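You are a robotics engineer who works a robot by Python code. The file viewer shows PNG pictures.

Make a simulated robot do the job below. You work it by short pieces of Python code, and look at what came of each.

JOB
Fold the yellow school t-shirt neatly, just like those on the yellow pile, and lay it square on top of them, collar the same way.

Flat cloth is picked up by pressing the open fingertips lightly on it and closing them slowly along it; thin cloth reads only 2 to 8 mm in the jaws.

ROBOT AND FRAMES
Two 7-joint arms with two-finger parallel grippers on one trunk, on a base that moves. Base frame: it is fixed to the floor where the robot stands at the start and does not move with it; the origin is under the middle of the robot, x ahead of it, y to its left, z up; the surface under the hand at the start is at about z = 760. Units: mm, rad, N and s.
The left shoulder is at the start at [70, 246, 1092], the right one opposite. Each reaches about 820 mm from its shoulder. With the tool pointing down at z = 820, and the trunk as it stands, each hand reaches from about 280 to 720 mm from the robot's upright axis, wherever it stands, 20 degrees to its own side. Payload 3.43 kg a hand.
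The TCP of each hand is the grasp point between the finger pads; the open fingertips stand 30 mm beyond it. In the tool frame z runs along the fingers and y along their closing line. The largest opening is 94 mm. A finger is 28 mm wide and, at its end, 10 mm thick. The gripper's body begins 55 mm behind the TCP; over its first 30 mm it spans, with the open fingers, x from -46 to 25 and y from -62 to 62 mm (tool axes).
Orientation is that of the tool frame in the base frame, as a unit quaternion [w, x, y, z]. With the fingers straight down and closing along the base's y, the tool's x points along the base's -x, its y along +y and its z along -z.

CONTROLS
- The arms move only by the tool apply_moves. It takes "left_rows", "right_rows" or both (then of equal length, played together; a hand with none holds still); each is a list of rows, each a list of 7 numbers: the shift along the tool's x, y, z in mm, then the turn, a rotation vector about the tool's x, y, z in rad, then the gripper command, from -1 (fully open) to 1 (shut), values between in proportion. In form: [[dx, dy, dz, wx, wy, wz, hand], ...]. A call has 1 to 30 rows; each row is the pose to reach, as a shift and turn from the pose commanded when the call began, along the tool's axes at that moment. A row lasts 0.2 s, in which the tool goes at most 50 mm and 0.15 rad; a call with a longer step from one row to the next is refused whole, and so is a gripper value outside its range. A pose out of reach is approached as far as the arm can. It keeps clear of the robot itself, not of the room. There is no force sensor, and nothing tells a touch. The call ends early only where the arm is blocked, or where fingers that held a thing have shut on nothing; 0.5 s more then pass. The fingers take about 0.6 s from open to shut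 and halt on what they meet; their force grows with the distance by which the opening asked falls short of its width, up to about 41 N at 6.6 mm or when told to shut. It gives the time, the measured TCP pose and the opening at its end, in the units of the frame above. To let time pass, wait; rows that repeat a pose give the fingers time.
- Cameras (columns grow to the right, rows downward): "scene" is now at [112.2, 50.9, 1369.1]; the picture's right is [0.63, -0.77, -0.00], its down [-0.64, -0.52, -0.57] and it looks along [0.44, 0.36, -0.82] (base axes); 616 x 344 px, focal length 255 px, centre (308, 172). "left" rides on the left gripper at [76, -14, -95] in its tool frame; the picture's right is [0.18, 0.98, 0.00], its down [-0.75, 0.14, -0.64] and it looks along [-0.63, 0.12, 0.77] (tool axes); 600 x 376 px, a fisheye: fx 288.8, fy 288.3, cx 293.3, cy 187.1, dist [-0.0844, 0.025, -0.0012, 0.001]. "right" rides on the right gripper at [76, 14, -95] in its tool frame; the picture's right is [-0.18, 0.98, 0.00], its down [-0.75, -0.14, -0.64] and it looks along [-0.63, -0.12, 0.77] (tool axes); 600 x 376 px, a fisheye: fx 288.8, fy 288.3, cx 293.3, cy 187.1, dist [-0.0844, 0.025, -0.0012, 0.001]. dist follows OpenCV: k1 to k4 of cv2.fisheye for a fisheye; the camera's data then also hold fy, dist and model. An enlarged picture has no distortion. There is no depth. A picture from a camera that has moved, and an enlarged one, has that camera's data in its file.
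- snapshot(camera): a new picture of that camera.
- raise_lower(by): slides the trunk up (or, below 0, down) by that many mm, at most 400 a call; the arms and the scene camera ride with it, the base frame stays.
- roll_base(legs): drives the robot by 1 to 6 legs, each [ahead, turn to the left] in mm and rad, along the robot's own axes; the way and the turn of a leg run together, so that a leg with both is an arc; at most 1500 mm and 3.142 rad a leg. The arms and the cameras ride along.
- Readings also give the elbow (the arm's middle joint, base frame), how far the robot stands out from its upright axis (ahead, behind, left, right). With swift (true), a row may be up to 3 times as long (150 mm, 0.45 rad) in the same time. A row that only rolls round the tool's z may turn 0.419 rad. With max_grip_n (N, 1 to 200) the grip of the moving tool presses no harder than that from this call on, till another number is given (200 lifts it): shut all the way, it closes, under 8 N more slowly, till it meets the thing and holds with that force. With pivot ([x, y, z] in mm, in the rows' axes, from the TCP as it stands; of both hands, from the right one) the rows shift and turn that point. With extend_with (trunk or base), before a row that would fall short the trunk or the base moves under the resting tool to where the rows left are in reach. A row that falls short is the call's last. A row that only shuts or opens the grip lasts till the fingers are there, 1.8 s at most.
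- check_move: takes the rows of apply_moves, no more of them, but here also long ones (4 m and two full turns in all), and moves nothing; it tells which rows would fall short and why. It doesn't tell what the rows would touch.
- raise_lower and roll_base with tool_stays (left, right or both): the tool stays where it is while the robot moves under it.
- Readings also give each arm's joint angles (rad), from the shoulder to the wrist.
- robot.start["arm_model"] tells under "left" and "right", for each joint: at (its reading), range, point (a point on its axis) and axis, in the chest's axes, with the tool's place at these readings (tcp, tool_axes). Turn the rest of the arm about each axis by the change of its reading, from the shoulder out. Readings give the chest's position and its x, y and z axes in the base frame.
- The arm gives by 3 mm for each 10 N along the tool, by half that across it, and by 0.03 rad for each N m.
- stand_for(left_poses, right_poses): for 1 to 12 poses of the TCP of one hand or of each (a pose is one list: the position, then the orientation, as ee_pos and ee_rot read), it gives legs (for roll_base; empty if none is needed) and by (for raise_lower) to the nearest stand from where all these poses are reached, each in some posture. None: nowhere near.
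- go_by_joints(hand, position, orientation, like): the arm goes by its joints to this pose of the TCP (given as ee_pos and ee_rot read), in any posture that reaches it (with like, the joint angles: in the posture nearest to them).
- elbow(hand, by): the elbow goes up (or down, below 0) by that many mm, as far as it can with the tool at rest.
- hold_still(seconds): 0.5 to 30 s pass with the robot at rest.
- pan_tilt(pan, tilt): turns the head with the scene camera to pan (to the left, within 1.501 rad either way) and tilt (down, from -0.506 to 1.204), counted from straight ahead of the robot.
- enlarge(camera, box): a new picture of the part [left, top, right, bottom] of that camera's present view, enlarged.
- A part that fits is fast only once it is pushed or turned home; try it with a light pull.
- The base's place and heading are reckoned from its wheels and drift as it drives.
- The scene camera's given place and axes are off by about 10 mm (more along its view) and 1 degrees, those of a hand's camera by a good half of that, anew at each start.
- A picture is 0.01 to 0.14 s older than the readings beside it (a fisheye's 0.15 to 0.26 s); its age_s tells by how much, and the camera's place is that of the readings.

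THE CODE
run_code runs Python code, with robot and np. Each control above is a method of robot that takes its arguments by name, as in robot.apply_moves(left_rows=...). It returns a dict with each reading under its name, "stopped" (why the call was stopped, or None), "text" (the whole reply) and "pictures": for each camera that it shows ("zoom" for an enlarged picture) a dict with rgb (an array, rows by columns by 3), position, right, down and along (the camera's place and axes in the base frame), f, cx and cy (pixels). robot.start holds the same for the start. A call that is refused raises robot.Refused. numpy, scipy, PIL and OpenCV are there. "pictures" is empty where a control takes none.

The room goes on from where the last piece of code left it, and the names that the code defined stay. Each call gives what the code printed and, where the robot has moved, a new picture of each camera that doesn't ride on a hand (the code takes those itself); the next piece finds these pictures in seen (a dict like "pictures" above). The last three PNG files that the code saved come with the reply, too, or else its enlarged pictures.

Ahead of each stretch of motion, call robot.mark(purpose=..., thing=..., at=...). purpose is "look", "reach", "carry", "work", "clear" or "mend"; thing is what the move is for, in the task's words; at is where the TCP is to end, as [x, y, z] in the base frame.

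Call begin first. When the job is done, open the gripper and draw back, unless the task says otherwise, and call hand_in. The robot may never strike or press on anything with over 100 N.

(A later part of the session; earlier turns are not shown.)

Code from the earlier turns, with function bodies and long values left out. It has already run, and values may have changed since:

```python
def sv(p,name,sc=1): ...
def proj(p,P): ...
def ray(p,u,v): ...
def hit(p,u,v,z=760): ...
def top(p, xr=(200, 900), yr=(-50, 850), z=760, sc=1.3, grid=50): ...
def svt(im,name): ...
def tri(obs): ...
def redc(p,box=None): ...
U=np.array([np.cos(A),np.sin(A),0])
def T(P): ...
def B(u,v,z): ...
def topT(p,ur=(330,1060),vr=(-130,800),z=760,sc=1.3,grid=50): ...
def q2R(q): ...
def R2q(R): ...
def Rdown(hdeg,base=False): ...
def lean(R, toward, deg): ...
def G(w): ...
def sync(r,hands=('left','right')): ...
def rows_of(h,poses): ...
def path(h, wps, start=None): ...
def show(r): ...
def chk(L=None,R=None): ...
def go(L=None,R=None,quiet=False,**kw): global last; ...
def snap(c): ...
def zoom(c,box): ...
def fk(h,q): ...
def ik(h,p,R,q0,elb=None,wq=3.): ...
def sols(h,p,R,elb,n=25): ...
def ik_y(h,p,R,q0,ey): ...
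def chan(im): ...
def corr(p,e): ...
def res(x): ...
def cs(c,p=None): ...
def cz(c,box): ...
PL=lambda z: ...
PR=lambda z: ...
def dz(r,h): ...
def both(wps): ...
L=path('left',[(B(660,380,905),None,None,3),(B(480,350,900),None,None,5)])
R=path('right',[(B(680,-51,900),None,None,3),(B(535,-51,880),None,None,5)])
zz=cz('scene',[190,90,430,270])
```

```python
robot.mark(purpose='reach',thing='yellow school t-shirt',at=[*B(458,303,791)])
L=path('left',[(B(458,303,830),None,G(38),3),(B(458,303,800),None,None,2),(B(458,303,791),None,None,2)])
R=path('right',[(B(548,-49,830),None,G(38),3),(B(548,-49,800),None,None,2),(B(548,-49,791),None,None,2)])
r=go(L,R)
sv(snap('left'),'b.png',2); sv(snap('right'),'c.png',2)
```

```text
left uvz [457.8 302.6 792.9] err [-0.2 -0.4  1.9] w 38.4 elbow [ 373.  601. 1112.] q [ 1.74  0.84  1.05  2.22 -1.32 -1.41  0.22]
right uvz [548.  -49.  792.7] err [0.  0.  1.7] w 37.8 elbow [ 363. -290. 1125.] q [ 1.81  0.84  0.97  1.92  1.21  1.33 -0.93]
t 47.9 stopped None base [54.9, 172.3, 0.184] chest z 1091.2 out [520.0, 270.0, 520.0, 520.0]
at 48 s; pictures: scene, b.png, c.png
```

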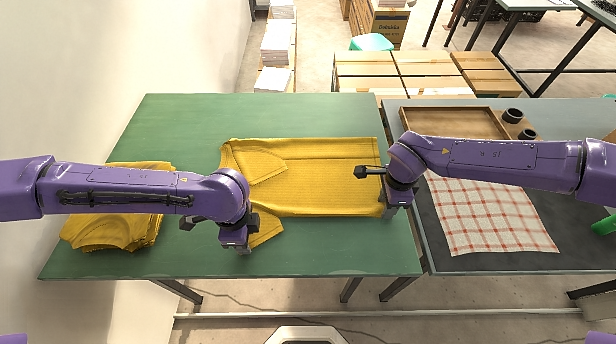

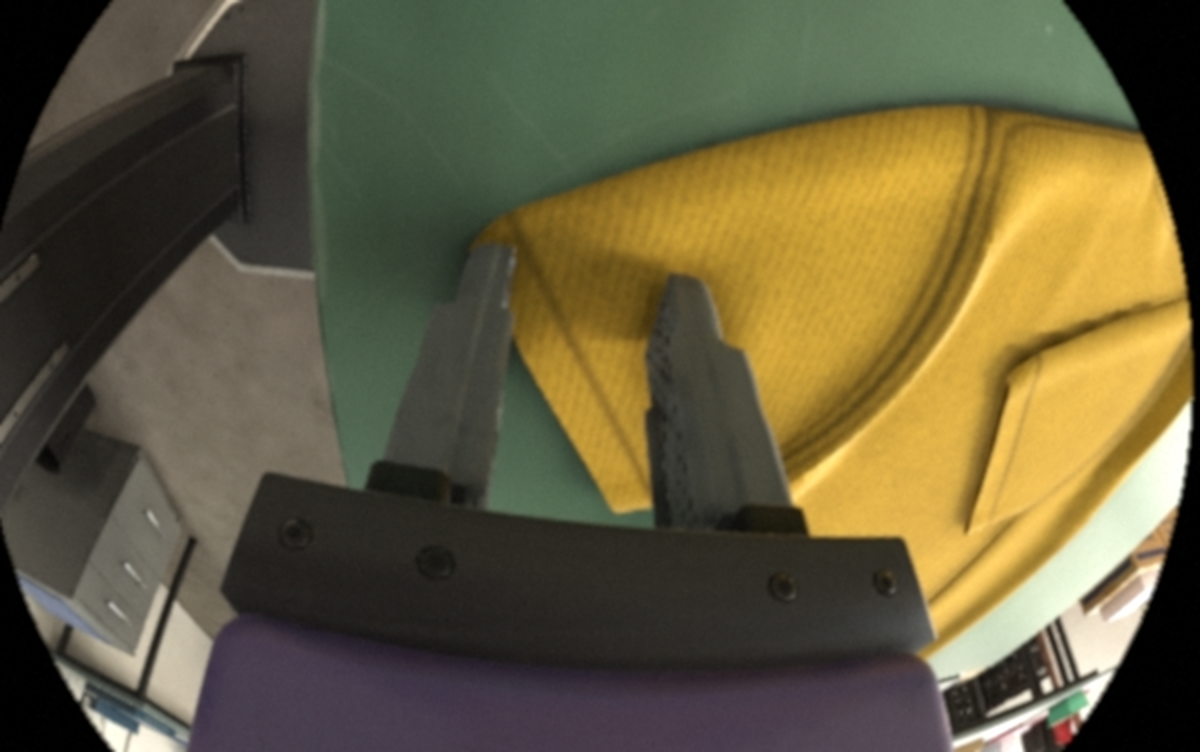

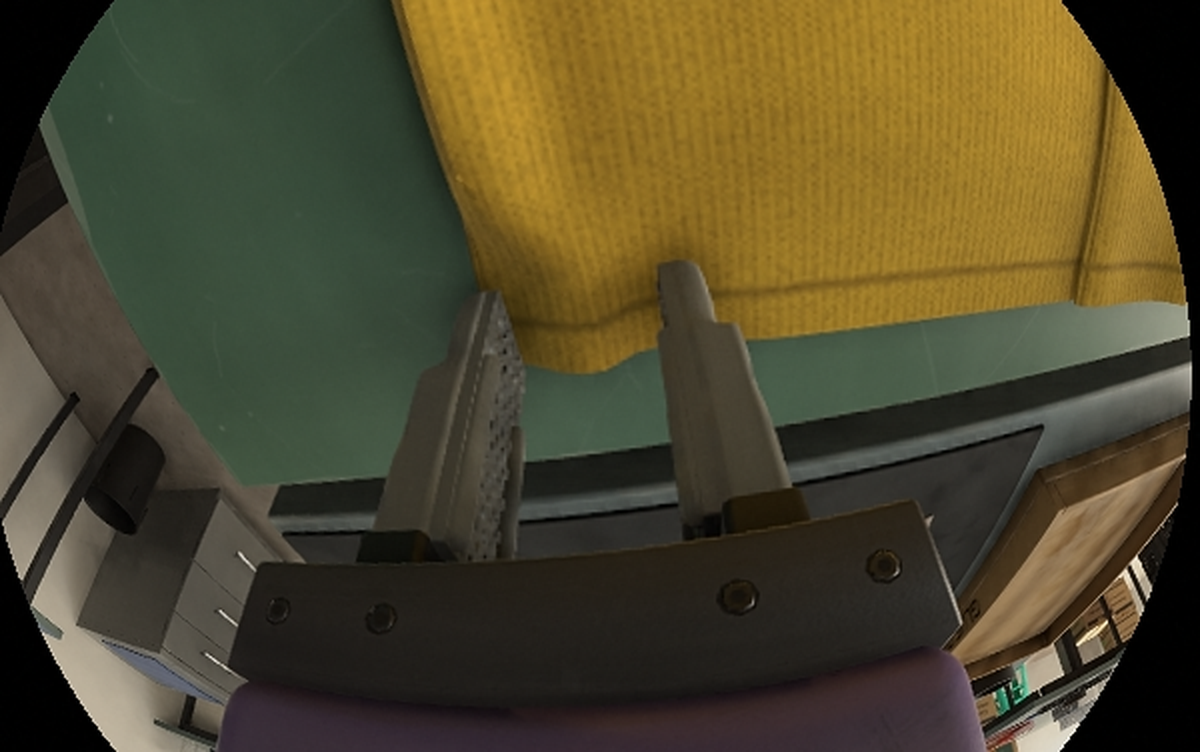

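```python
robot.mark(purpose='work',thing='yellow school t-shirt',at=[*B(403,303,815)])
r=go(path('left',[(None,None,1,4)]),path('right',[(None,None,1,4)]))
if min(r['left_grip_width'],r['right_grip_width'])>1.5:
    r=go(path('left',[(B(455,303,802),None,None,1),(B(403,303,812),None,None,4)]),path('right',[(B(545,-49,800),None,None,1),(B(493,-49,803),None,None,4)]))
zz=cz('scene',[190,110,430,290])
svt(topT(zz,ur=(360,860),vr=(-130,520),z=766,sc=1.8,grid=50),'a.png')
sv(snap('left'),'b.png',2); sv(snap('right'),'c.png',2)
```

```text
left uvz [456.9 302.  792.8] err [-1.1 -1.   1.8] w 3.2 elbow [ 373.  601. 1111.] q [ 1.74  0.84  1.05  2.22 -1.33 -1.4   0.22]
right uvz [547.9 -48.7 792.6] err [-0.1  0.3  1.6] w 3.6 elbow [ 363. -291. 1125.] q [ 1.81  0.85  0.98  1.92  1.21  1.33 -0.93]
t 54.2 stopped None base [54.9, 172.3, 0.184] chest z 1091.0 out [520.0, 270.0, 520.0, 520.0]
left uvz [402.8 302.6 812.5] err [-0.2 -0.4  0.5] w 3.2 elbow [ 359.  615. 1120.] q [ 1.79  0.9   1.03  2.42 -1.34 -1.45  0.37]
right uvz [493.1 -49.  802.7] err [ 0.1  0.  -0.3] w 3.4 elbow [ 337. -313. 1131.] q [ 1.88  0.96  0.93  2.14  1.13  1.36 -0.82]
t 55.8 stopped None base [54.9, 172.3, 0.184] chest z 1091.9 out [470.0, 270.0, 530.0, 540.0]
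at 56 s; pictures: scene, a.png, b.png, c.png
```

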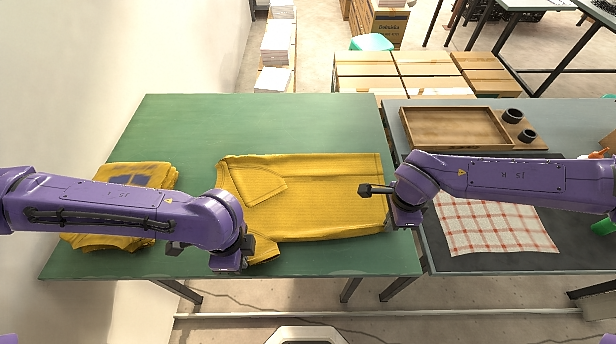

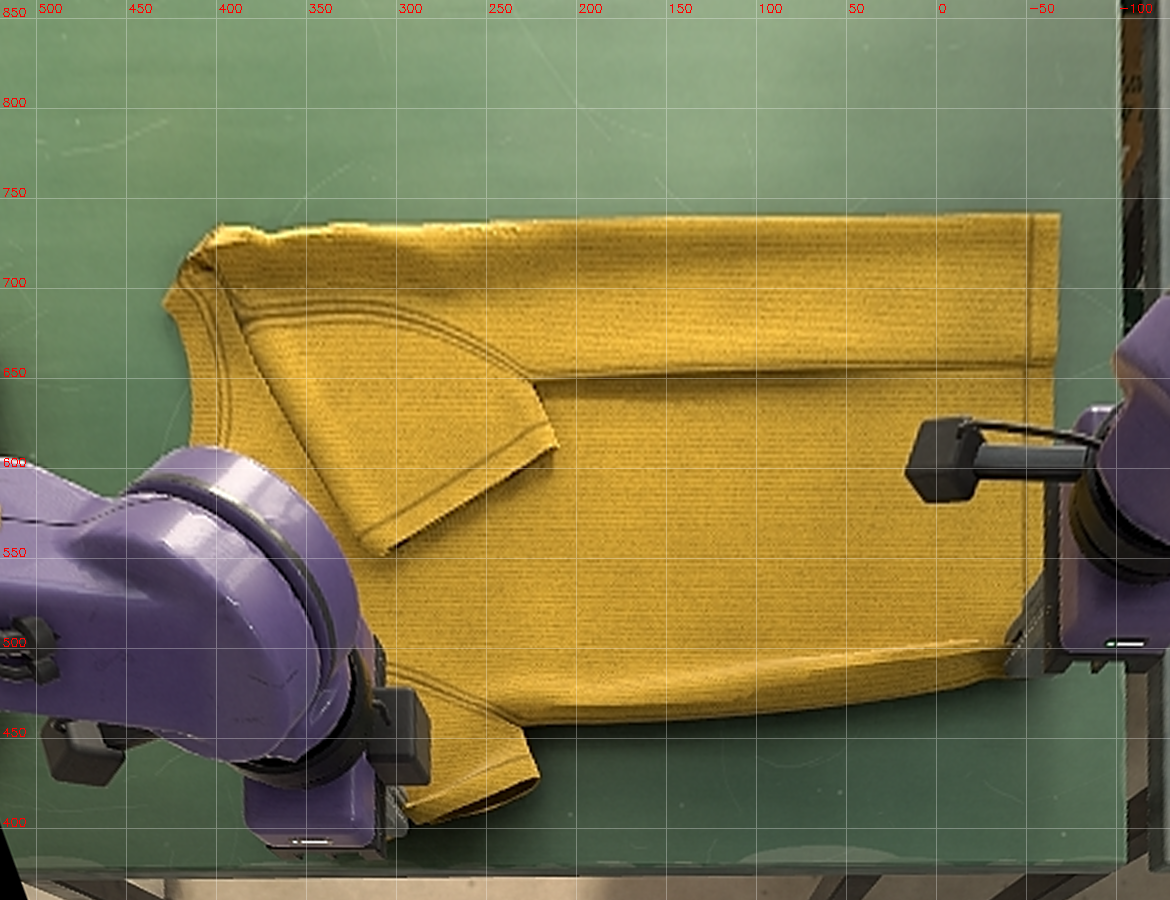

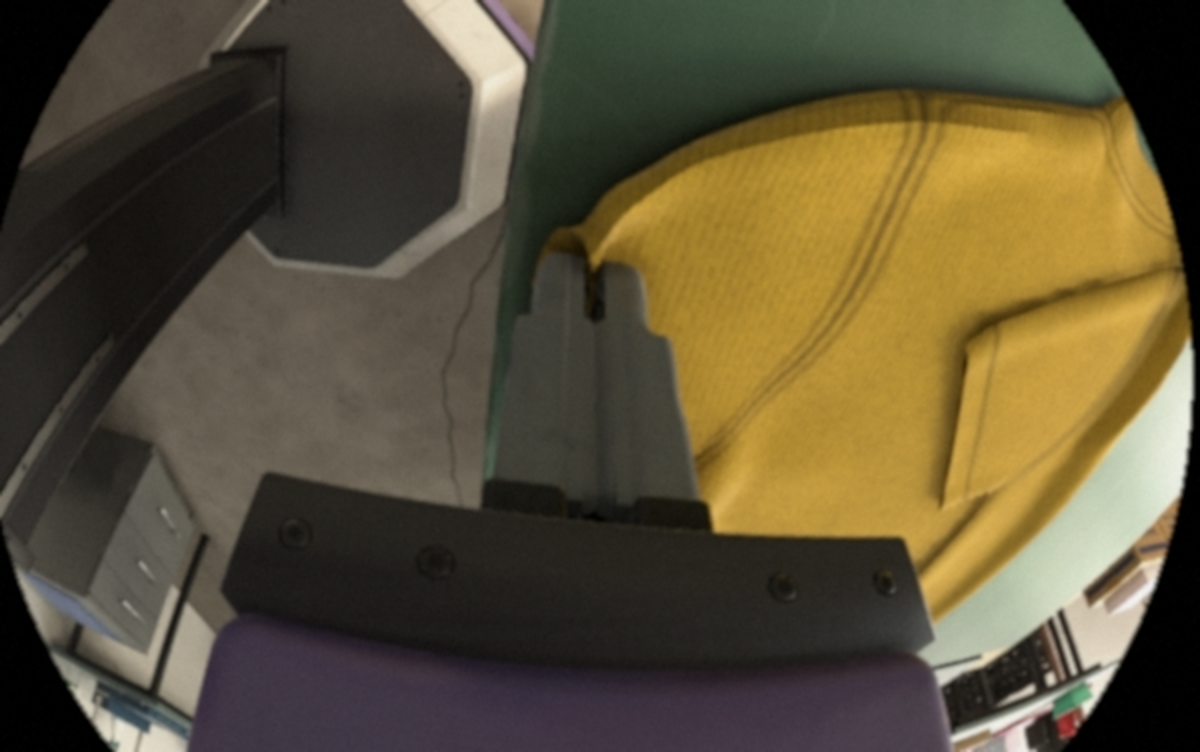

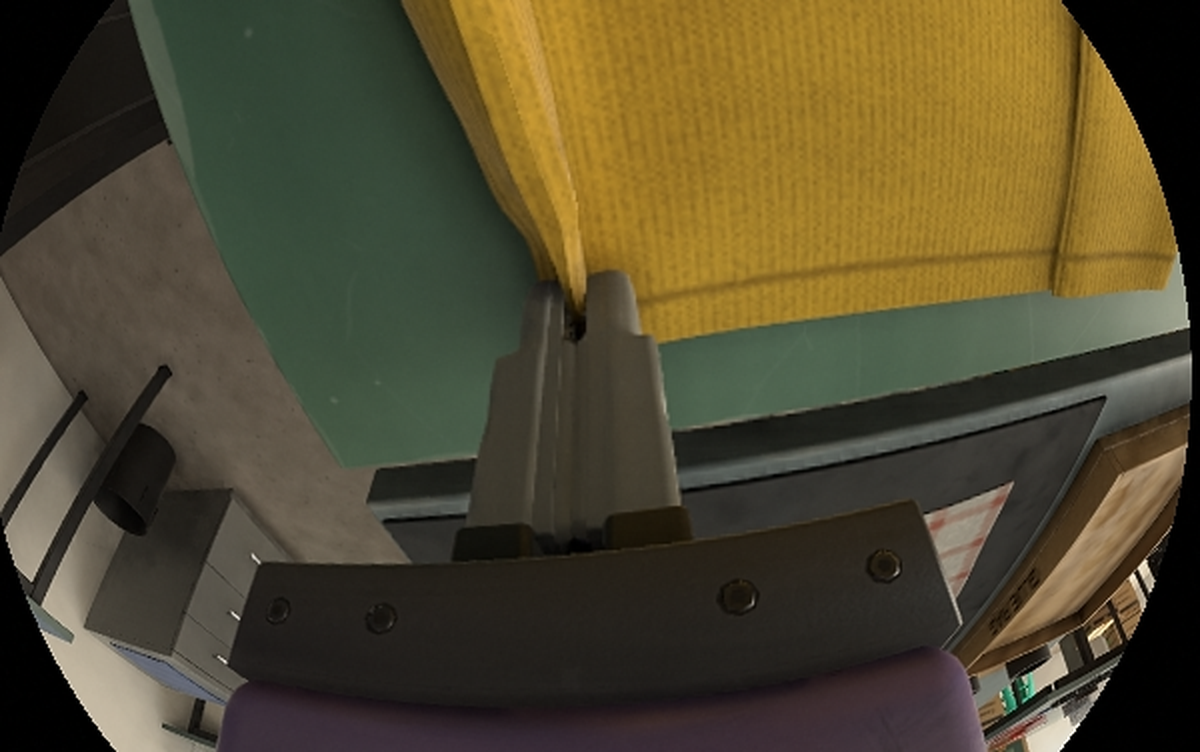

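```python
def poseE(u,v,z,tilt,hd=90,toward=None):
    R_=lean(Rdown(hd),U if toward is None else toward,tilt); return B(u,v,z)-30*R_[:,2],R_
def wpE(lst,hd=90,toward=None): return [(*poseE(u,v,z,t,hd,toward),None,n) for u,v,z,t,n in lst]
La=[(425,303,822,0,2),(460,303,858,0,2),(510,303,880,5,2),(560,303,876,12,2),(605,303,848,20,2)]
Ra=[(500,-49,783,0,2),(512,-49,794,5,2),(527,-49,801,14,2),(541,-49,801,25,2),(553,-49,795,35,2)]
Lb=[(635,303,815,26,2),(650,303,788,28,2)]
Rb=[(560,-49,787,42,2),(563,-49,780,45,2)]
chk(path('left',wpE(La+Lb)),path('right',wpE(Ra+Rb)))
robot.mark(purpose='work',thing='yellow school t-shirt',at=[*poseE(650,303,788,28)[0]])
r=go(path('left',wpE(La)),path('right',wpE(Ra)))
zz=cz('scene',[190,110,430,290]); sv(zz,'a.png',2)
sv(snap('left'),'b.png',2); sv(snap('right'),'c.png',2)
```

```text
every row is in reach
left uvz [614.5 302.7 876.6] err [-0.8 -0.3  0.4] w 3.2 elbow [ 428.  510. 1134.] q [ 1.77  0.47  1.16  1.31 -0.45 -1.91 -0.22]
right uvz [569.9 -48.8 819.5] err [-0.4  0.2 -0.1] w 3.4 elbow [ 421. -206. 1121.] q [ 1.74  0.49  0.92  1.28  1.63  1.95 -1.65]
t 58.6 stopped None base [54.8, 172.3, 0.184] chest z 1092.4 out [650.0, 270.0, 430.0, 440.0]
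at 59 s; pictures: scene, a.png, b.png, c.png
```

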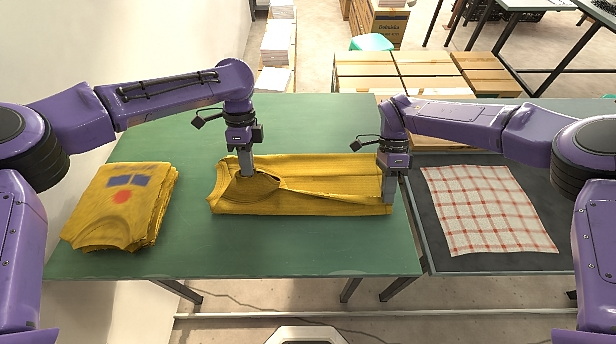

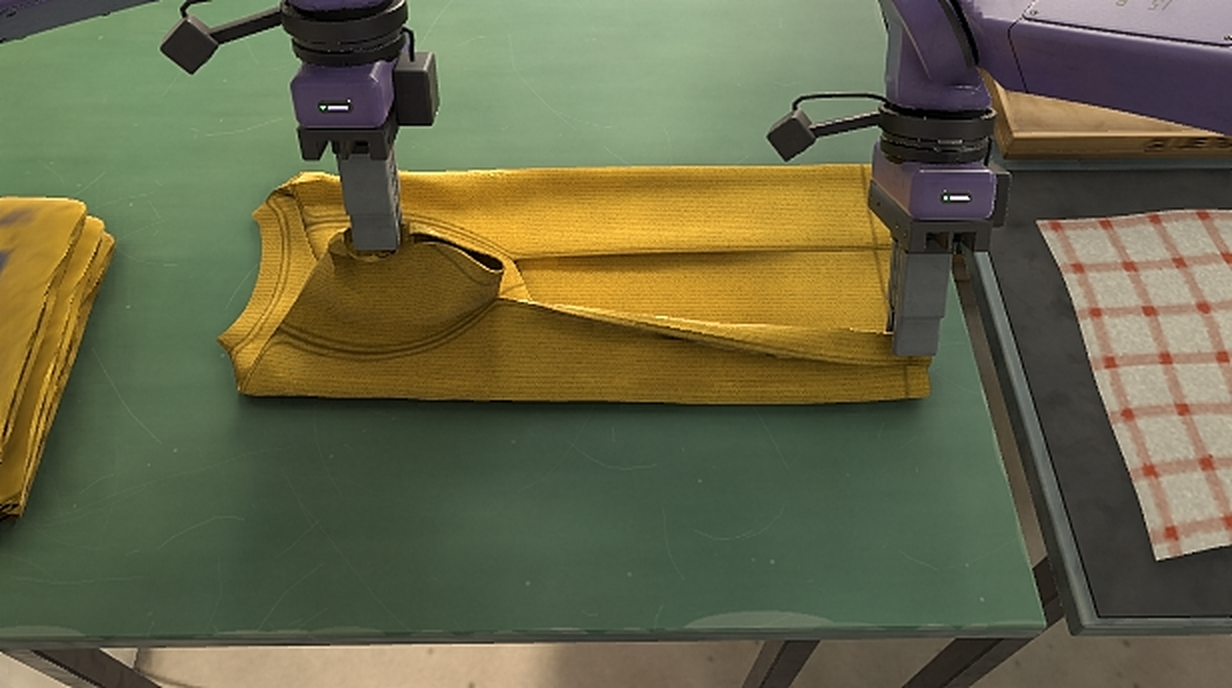

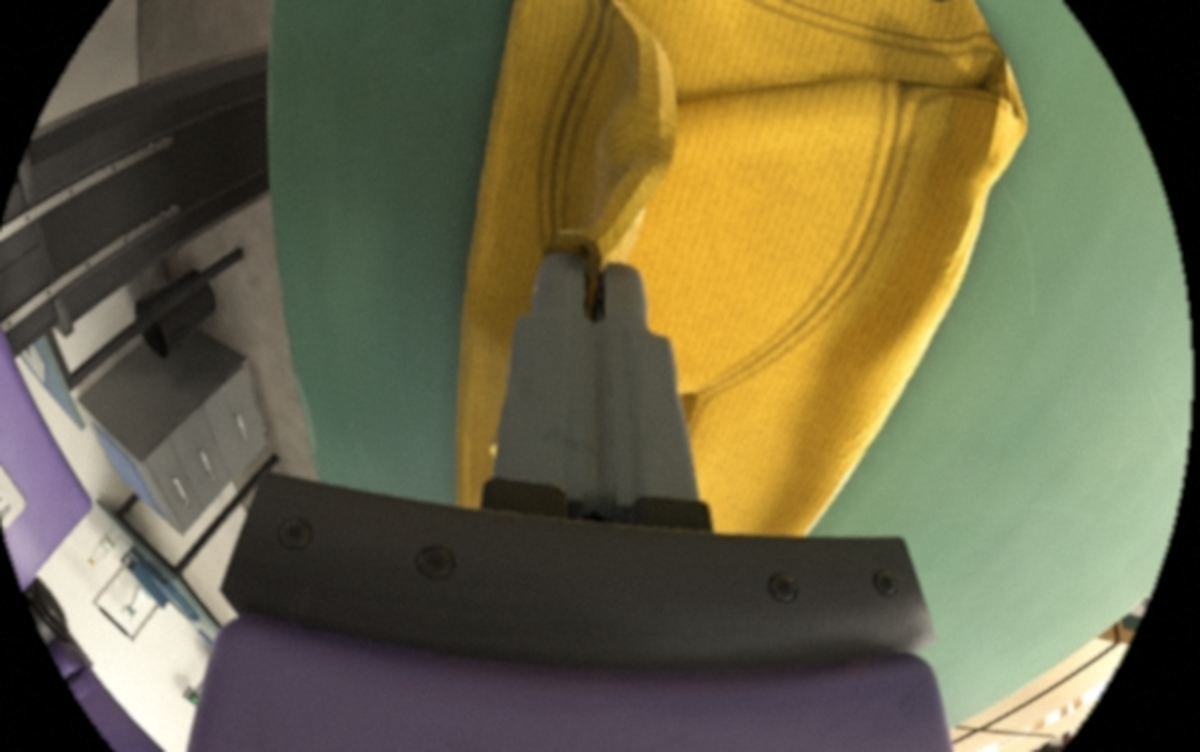

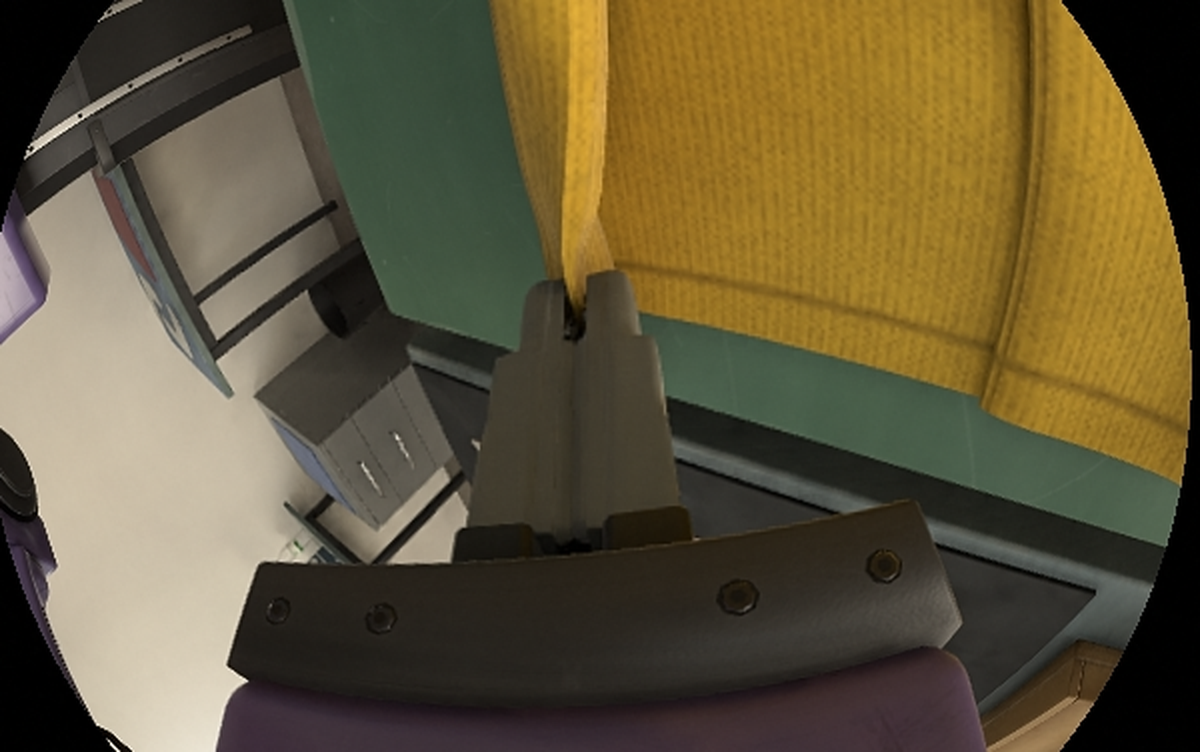

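```python
r=go(path('left',wpE(Lb)),path('right',wpE(Rb)))
zz=cz('scene',[190,110,430,290])
svt(topT(zz,ur=(460,800),vr=(-130,520),z=770,sc=1.8,grid=50),'a.png')
sv(snap('left'),'b.png',2); sv(snap('right'),'c.png',2)
```

```text
left uvz [664.  302.9 814.7] err [-0.1 -0.1  0.2] w 3.2 elbow [ 449.  417. 1066.] q [ 1.52  0.14  1.15  0.62 -0.28 -2.16 -0.39]
right uvz [584.  -48.8 801. ] err [-0.2  0.2 -0.2] w 3.4 elbow [ 439. -156. 1089.] q [ 1.63  0.3   0.83  0.93  1.64  2.22 -1.96]
t 60.4 stopped None base [54.8, 172.3, 0.184] chest z 1091.6 out [720.0, 270.0, 340.0, 390.0]
at 60 s; pictures: scene, a.png, b.png, c.png
```

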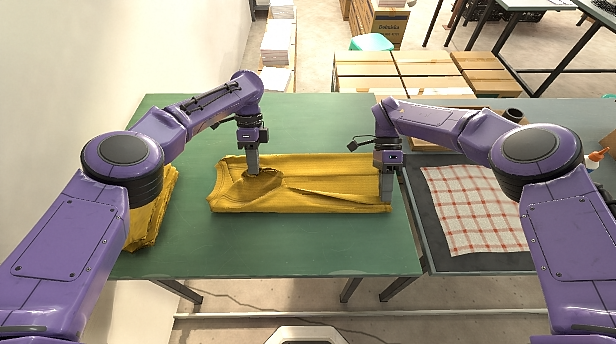

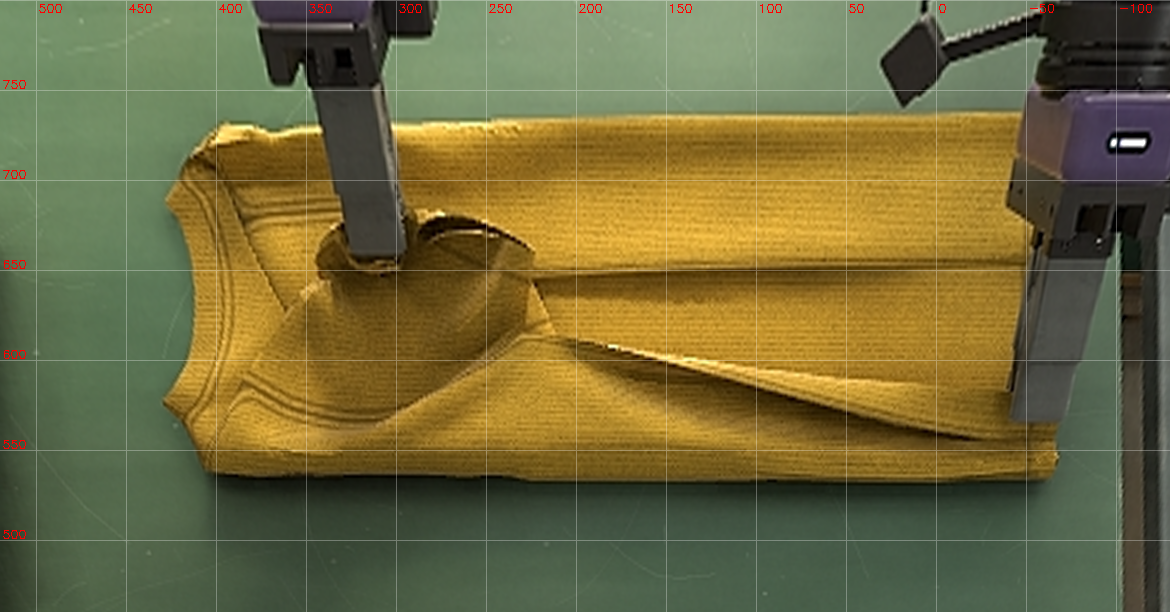

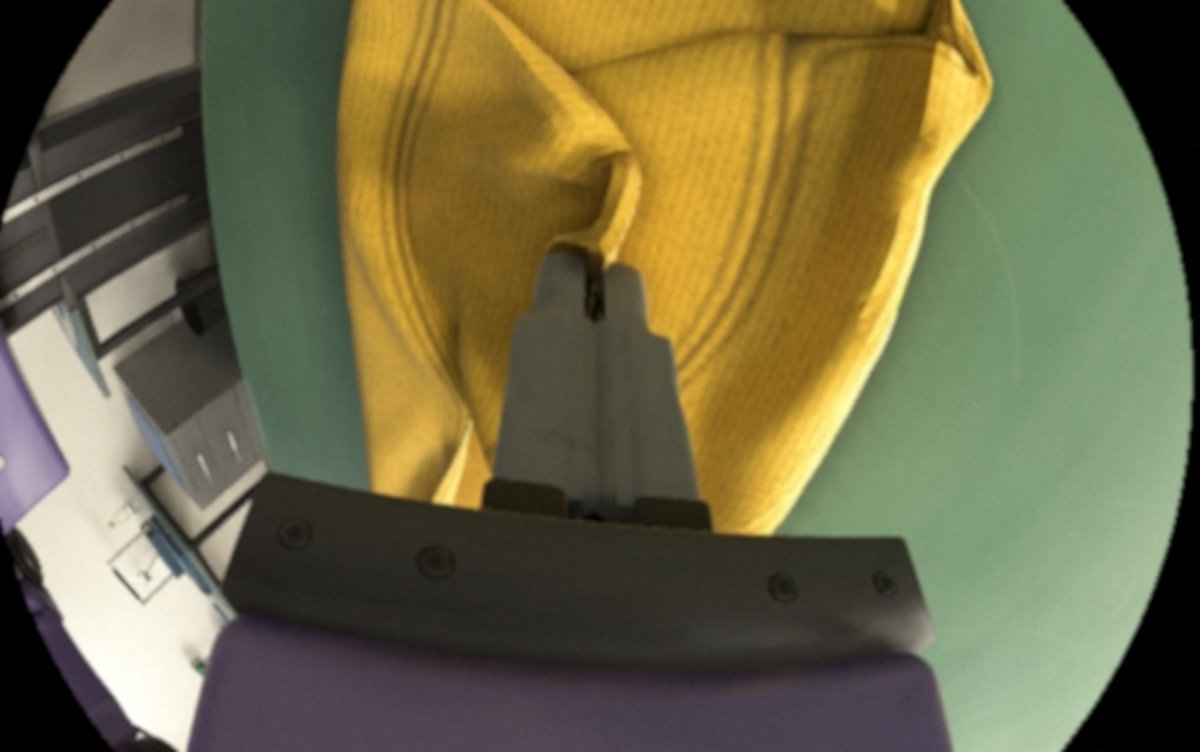

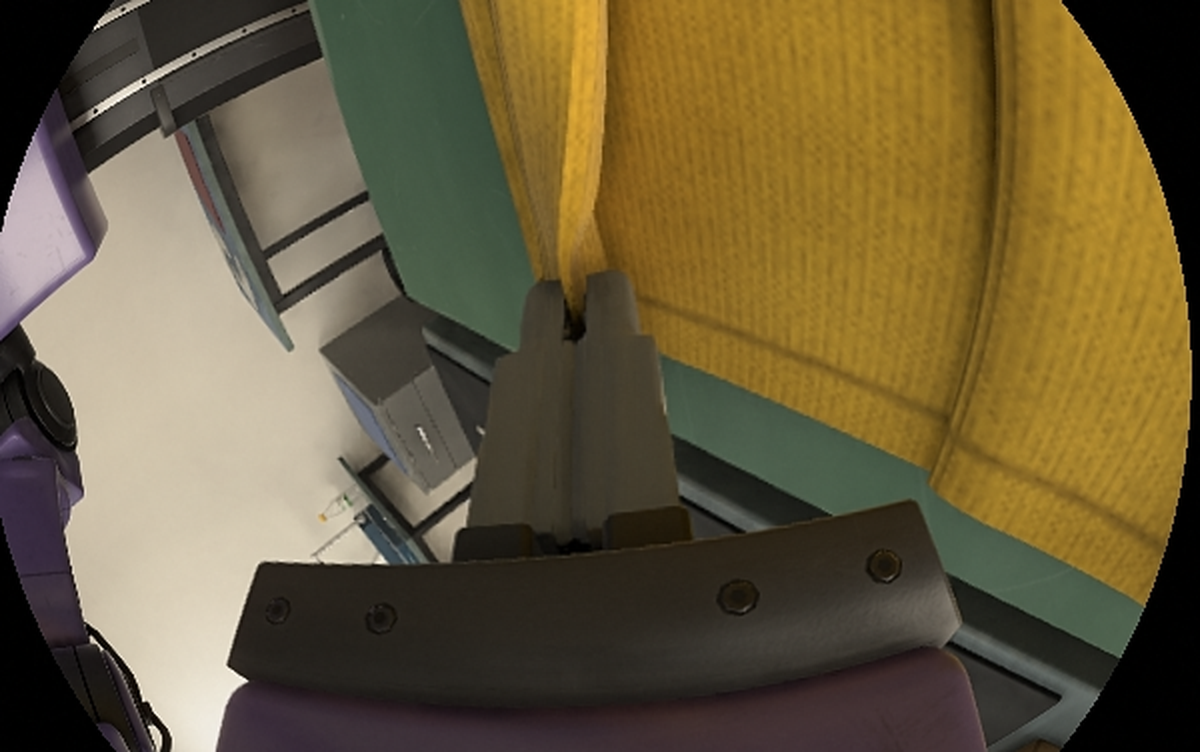

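```python
robot.mark(purpose='clear',thing='yellow school t-shirt',at=[*poseE(722,303,830,0)[0]])
L=path('left',[(*poseE(652,303,790,27),G(14),1),(*poseE(664,303,793,24),G(32),2)])
R=path('right',[(*poseE(565,-49,783,43),G(14),1),(*poseE(577,-49,789,36),G(32),2)])
r=go(L,R)
zz=cz('scene',[190,110,430,290]); sv(zz,'a.png',2)
sv(snap('left'),'b.png',2); sv(snap('right'),'c.png',2)
```

```text
left uvz [676.4 302.9 820.5] err [ 0.2 -0.1  0.1] w 32.2 elbow [ 450.  421. 1074.] q [ 1.55  0.16  1.14  0.65 -0.35 -2.07 -0.43]
right uvz [594.5 -49.  813.3] err [-0.2 -0.   0. ] w 32.4 elbow [ 431. -182. 1109.] q [ 1.7   0.4   0.9   1.09  1.63  2.02 -1.77]
t 61.6 stopped None base [54.9, 172.3, 0.184] chest z 1091.6 out [730.0, 270.0, 340.0, 420.0]
at 62 s; pictures: scene, a.png, b.png, c.png
```

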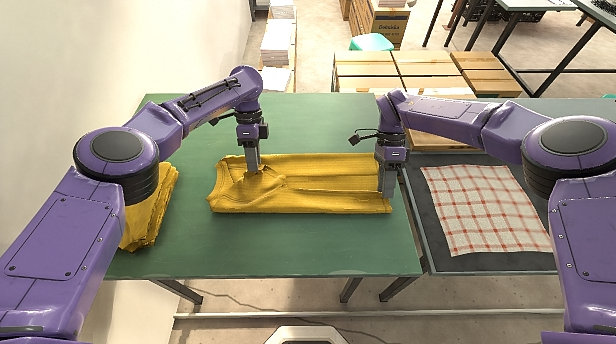

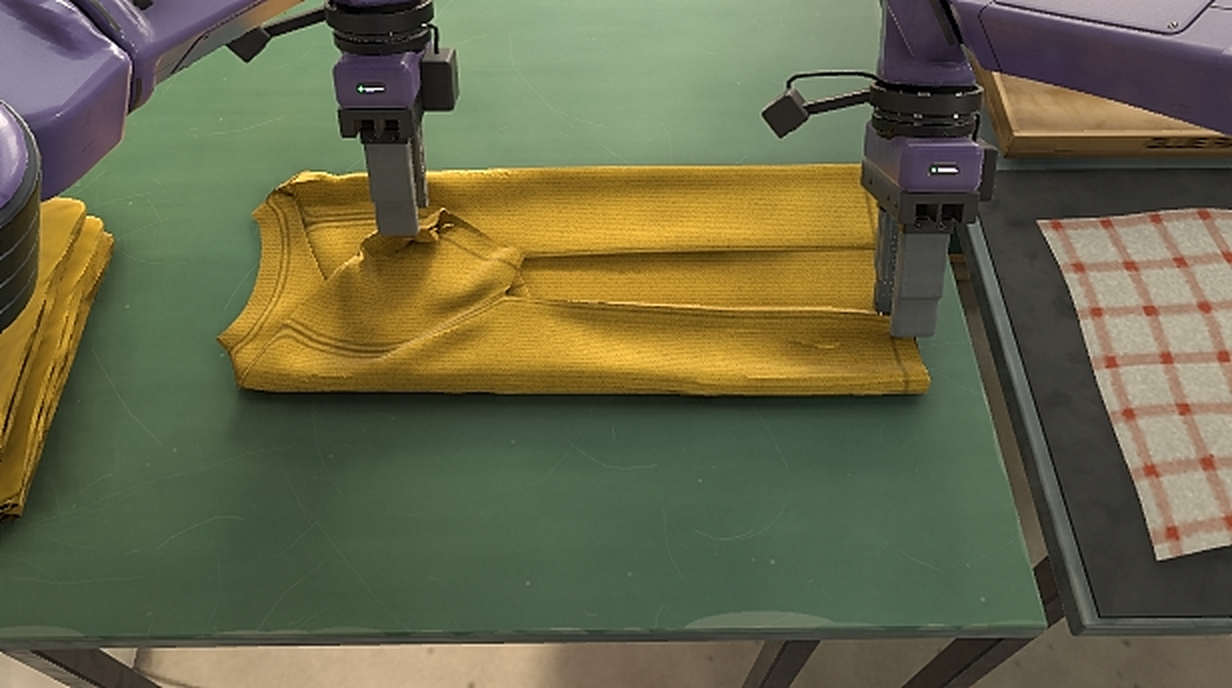

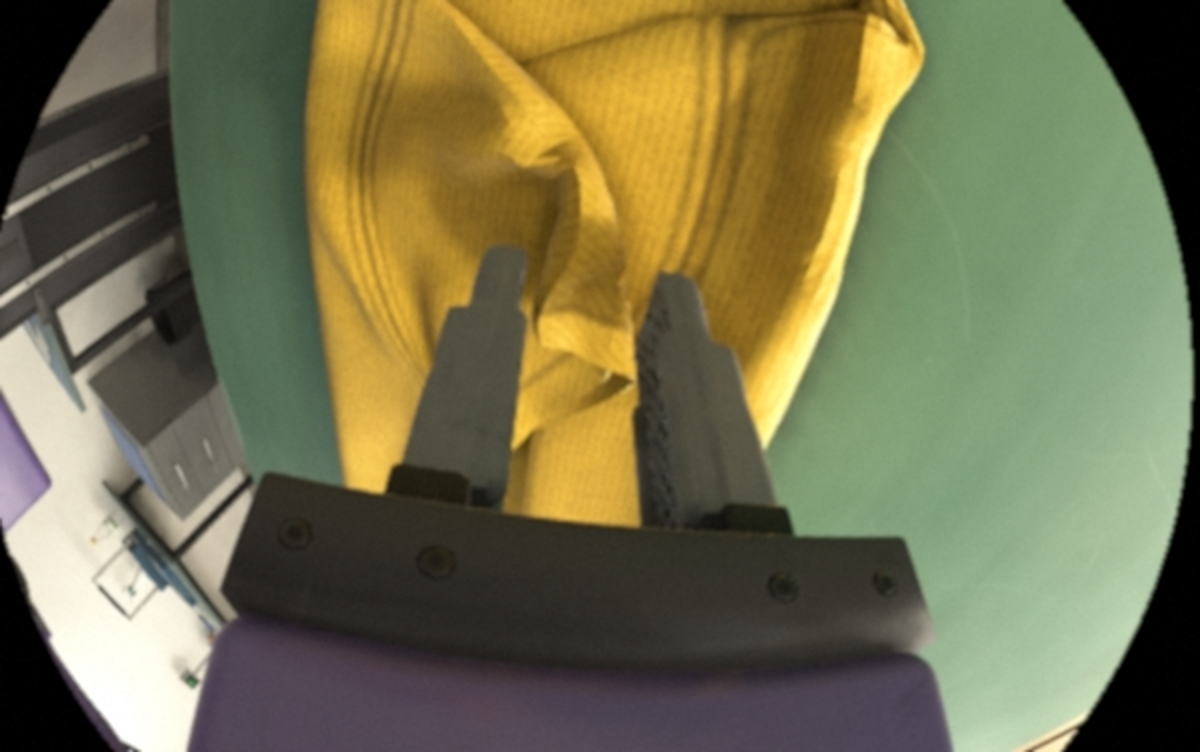

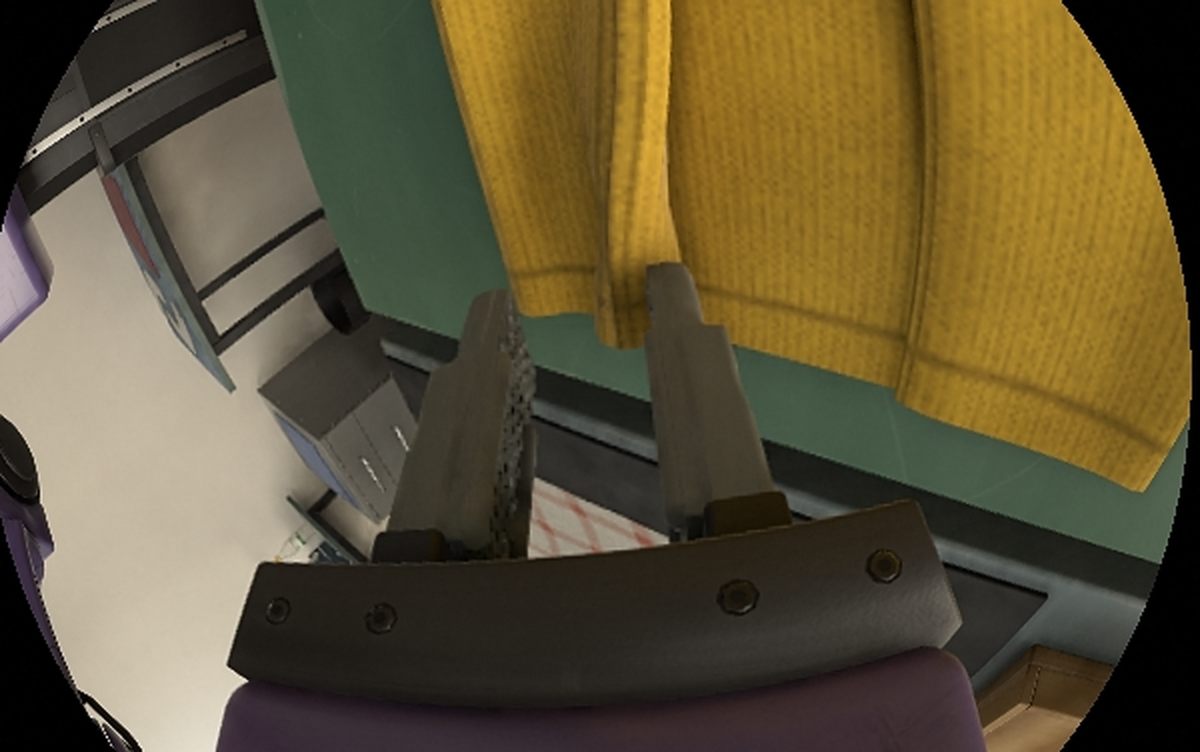

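```python
L=path('left',wpE([(690,303,789,12,3),(718,303,792,3,3),(724,303,812,0,2),(715,303,860,0,2)]))
R=path('right',wpE([(600,-49,785,18,3),(628,-49,782,4,3),(636,-49,800,0,2),(640,-49,850,0,2)]))
chk(L,R)
r=go(L,R)
zz=cz('scene',[190,110,430,290]); sv(zz,'a.png',2)
svt(topT(zz,ur=(460,800),vr=(-130,520),z=770,sc=1.8,grid=50),'b.png')
sv(snap('left'),'c.png',2)
```

```text
every row is in reach
left uvz [715.4 302.6 889.6] err [ 0.4 -0.4 -0.4] w 32.2 elbow [ 437.  481. 1137.] q [ 1.77  0.37  1.16  1.09 -0.75 -1.64 -0.43]
right uvz [640.5 -49.2 879.8] err [ 0.5 -0.2 -0.2] w 32.4 elbow [ 387. -251. 1161.] q [ 1.92  0.68  1.03  1.56  1.42  1.51 -1.25]
t 64.4 stopped None base [54.8, 172.3, 0.184] chest z 1092.4 out [680.0, 270.0, 400.0, 490.0]
at 64 s; pictures: scene, a.png, b.png, c.png
```

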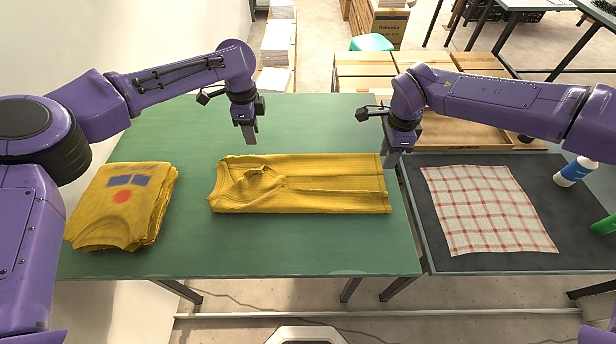

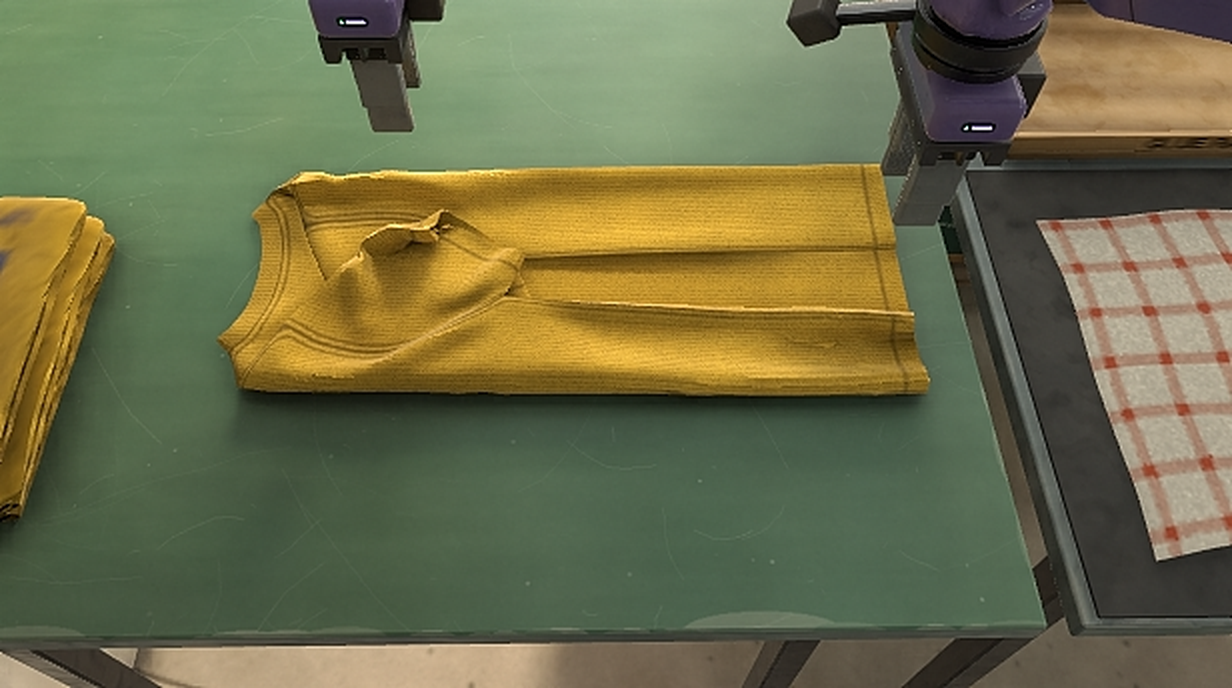

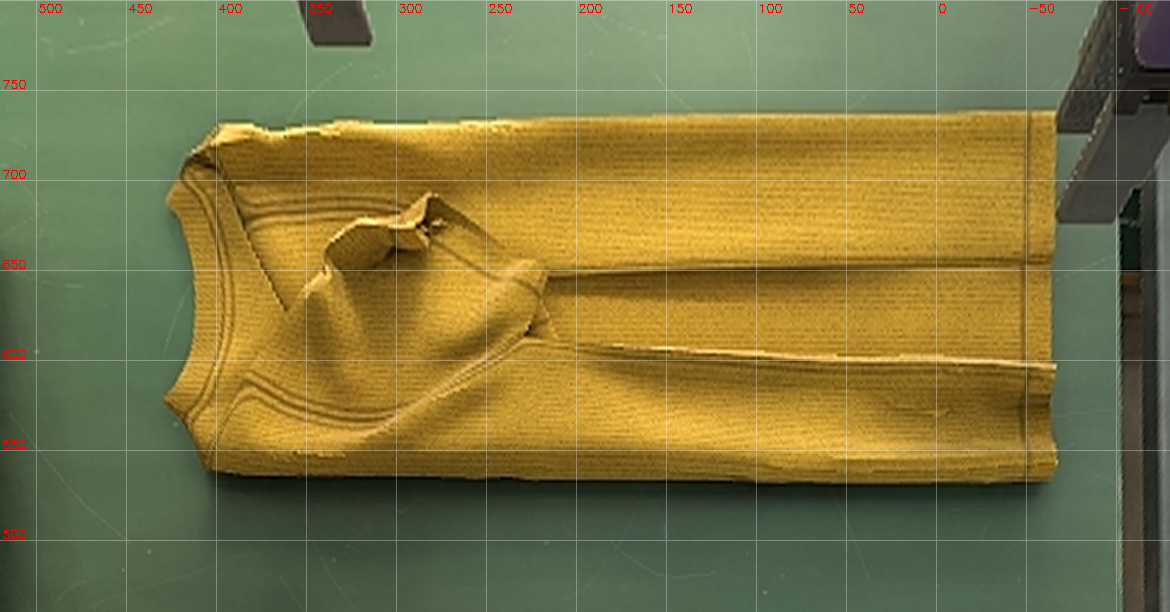

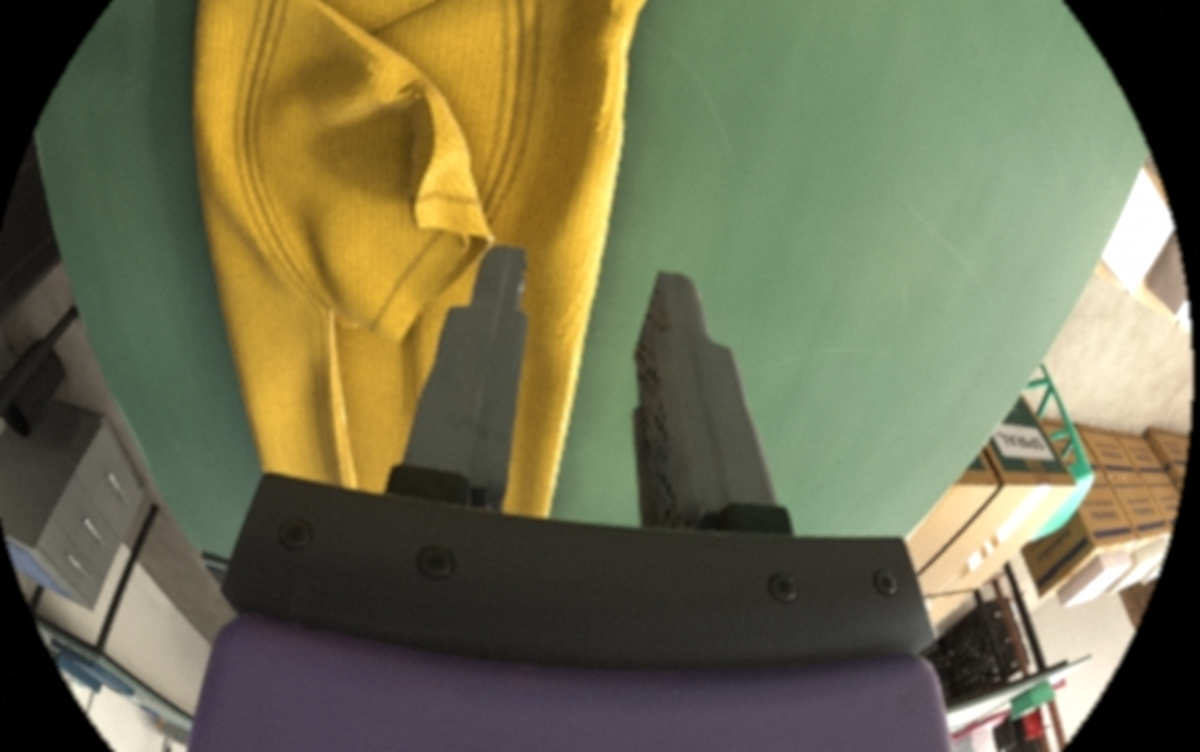

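```python
za=cz('scene',[205,150,305,215]); sv(za,'a.png',2)
zb_=cz('left',[130,10,310,190]); sv(zb_,'b.png',1.6)
r5=cs('right'); sv(r5,'c.png',2)
```

```text
at 64 s; pictures: a.png, b.png, c.png
```

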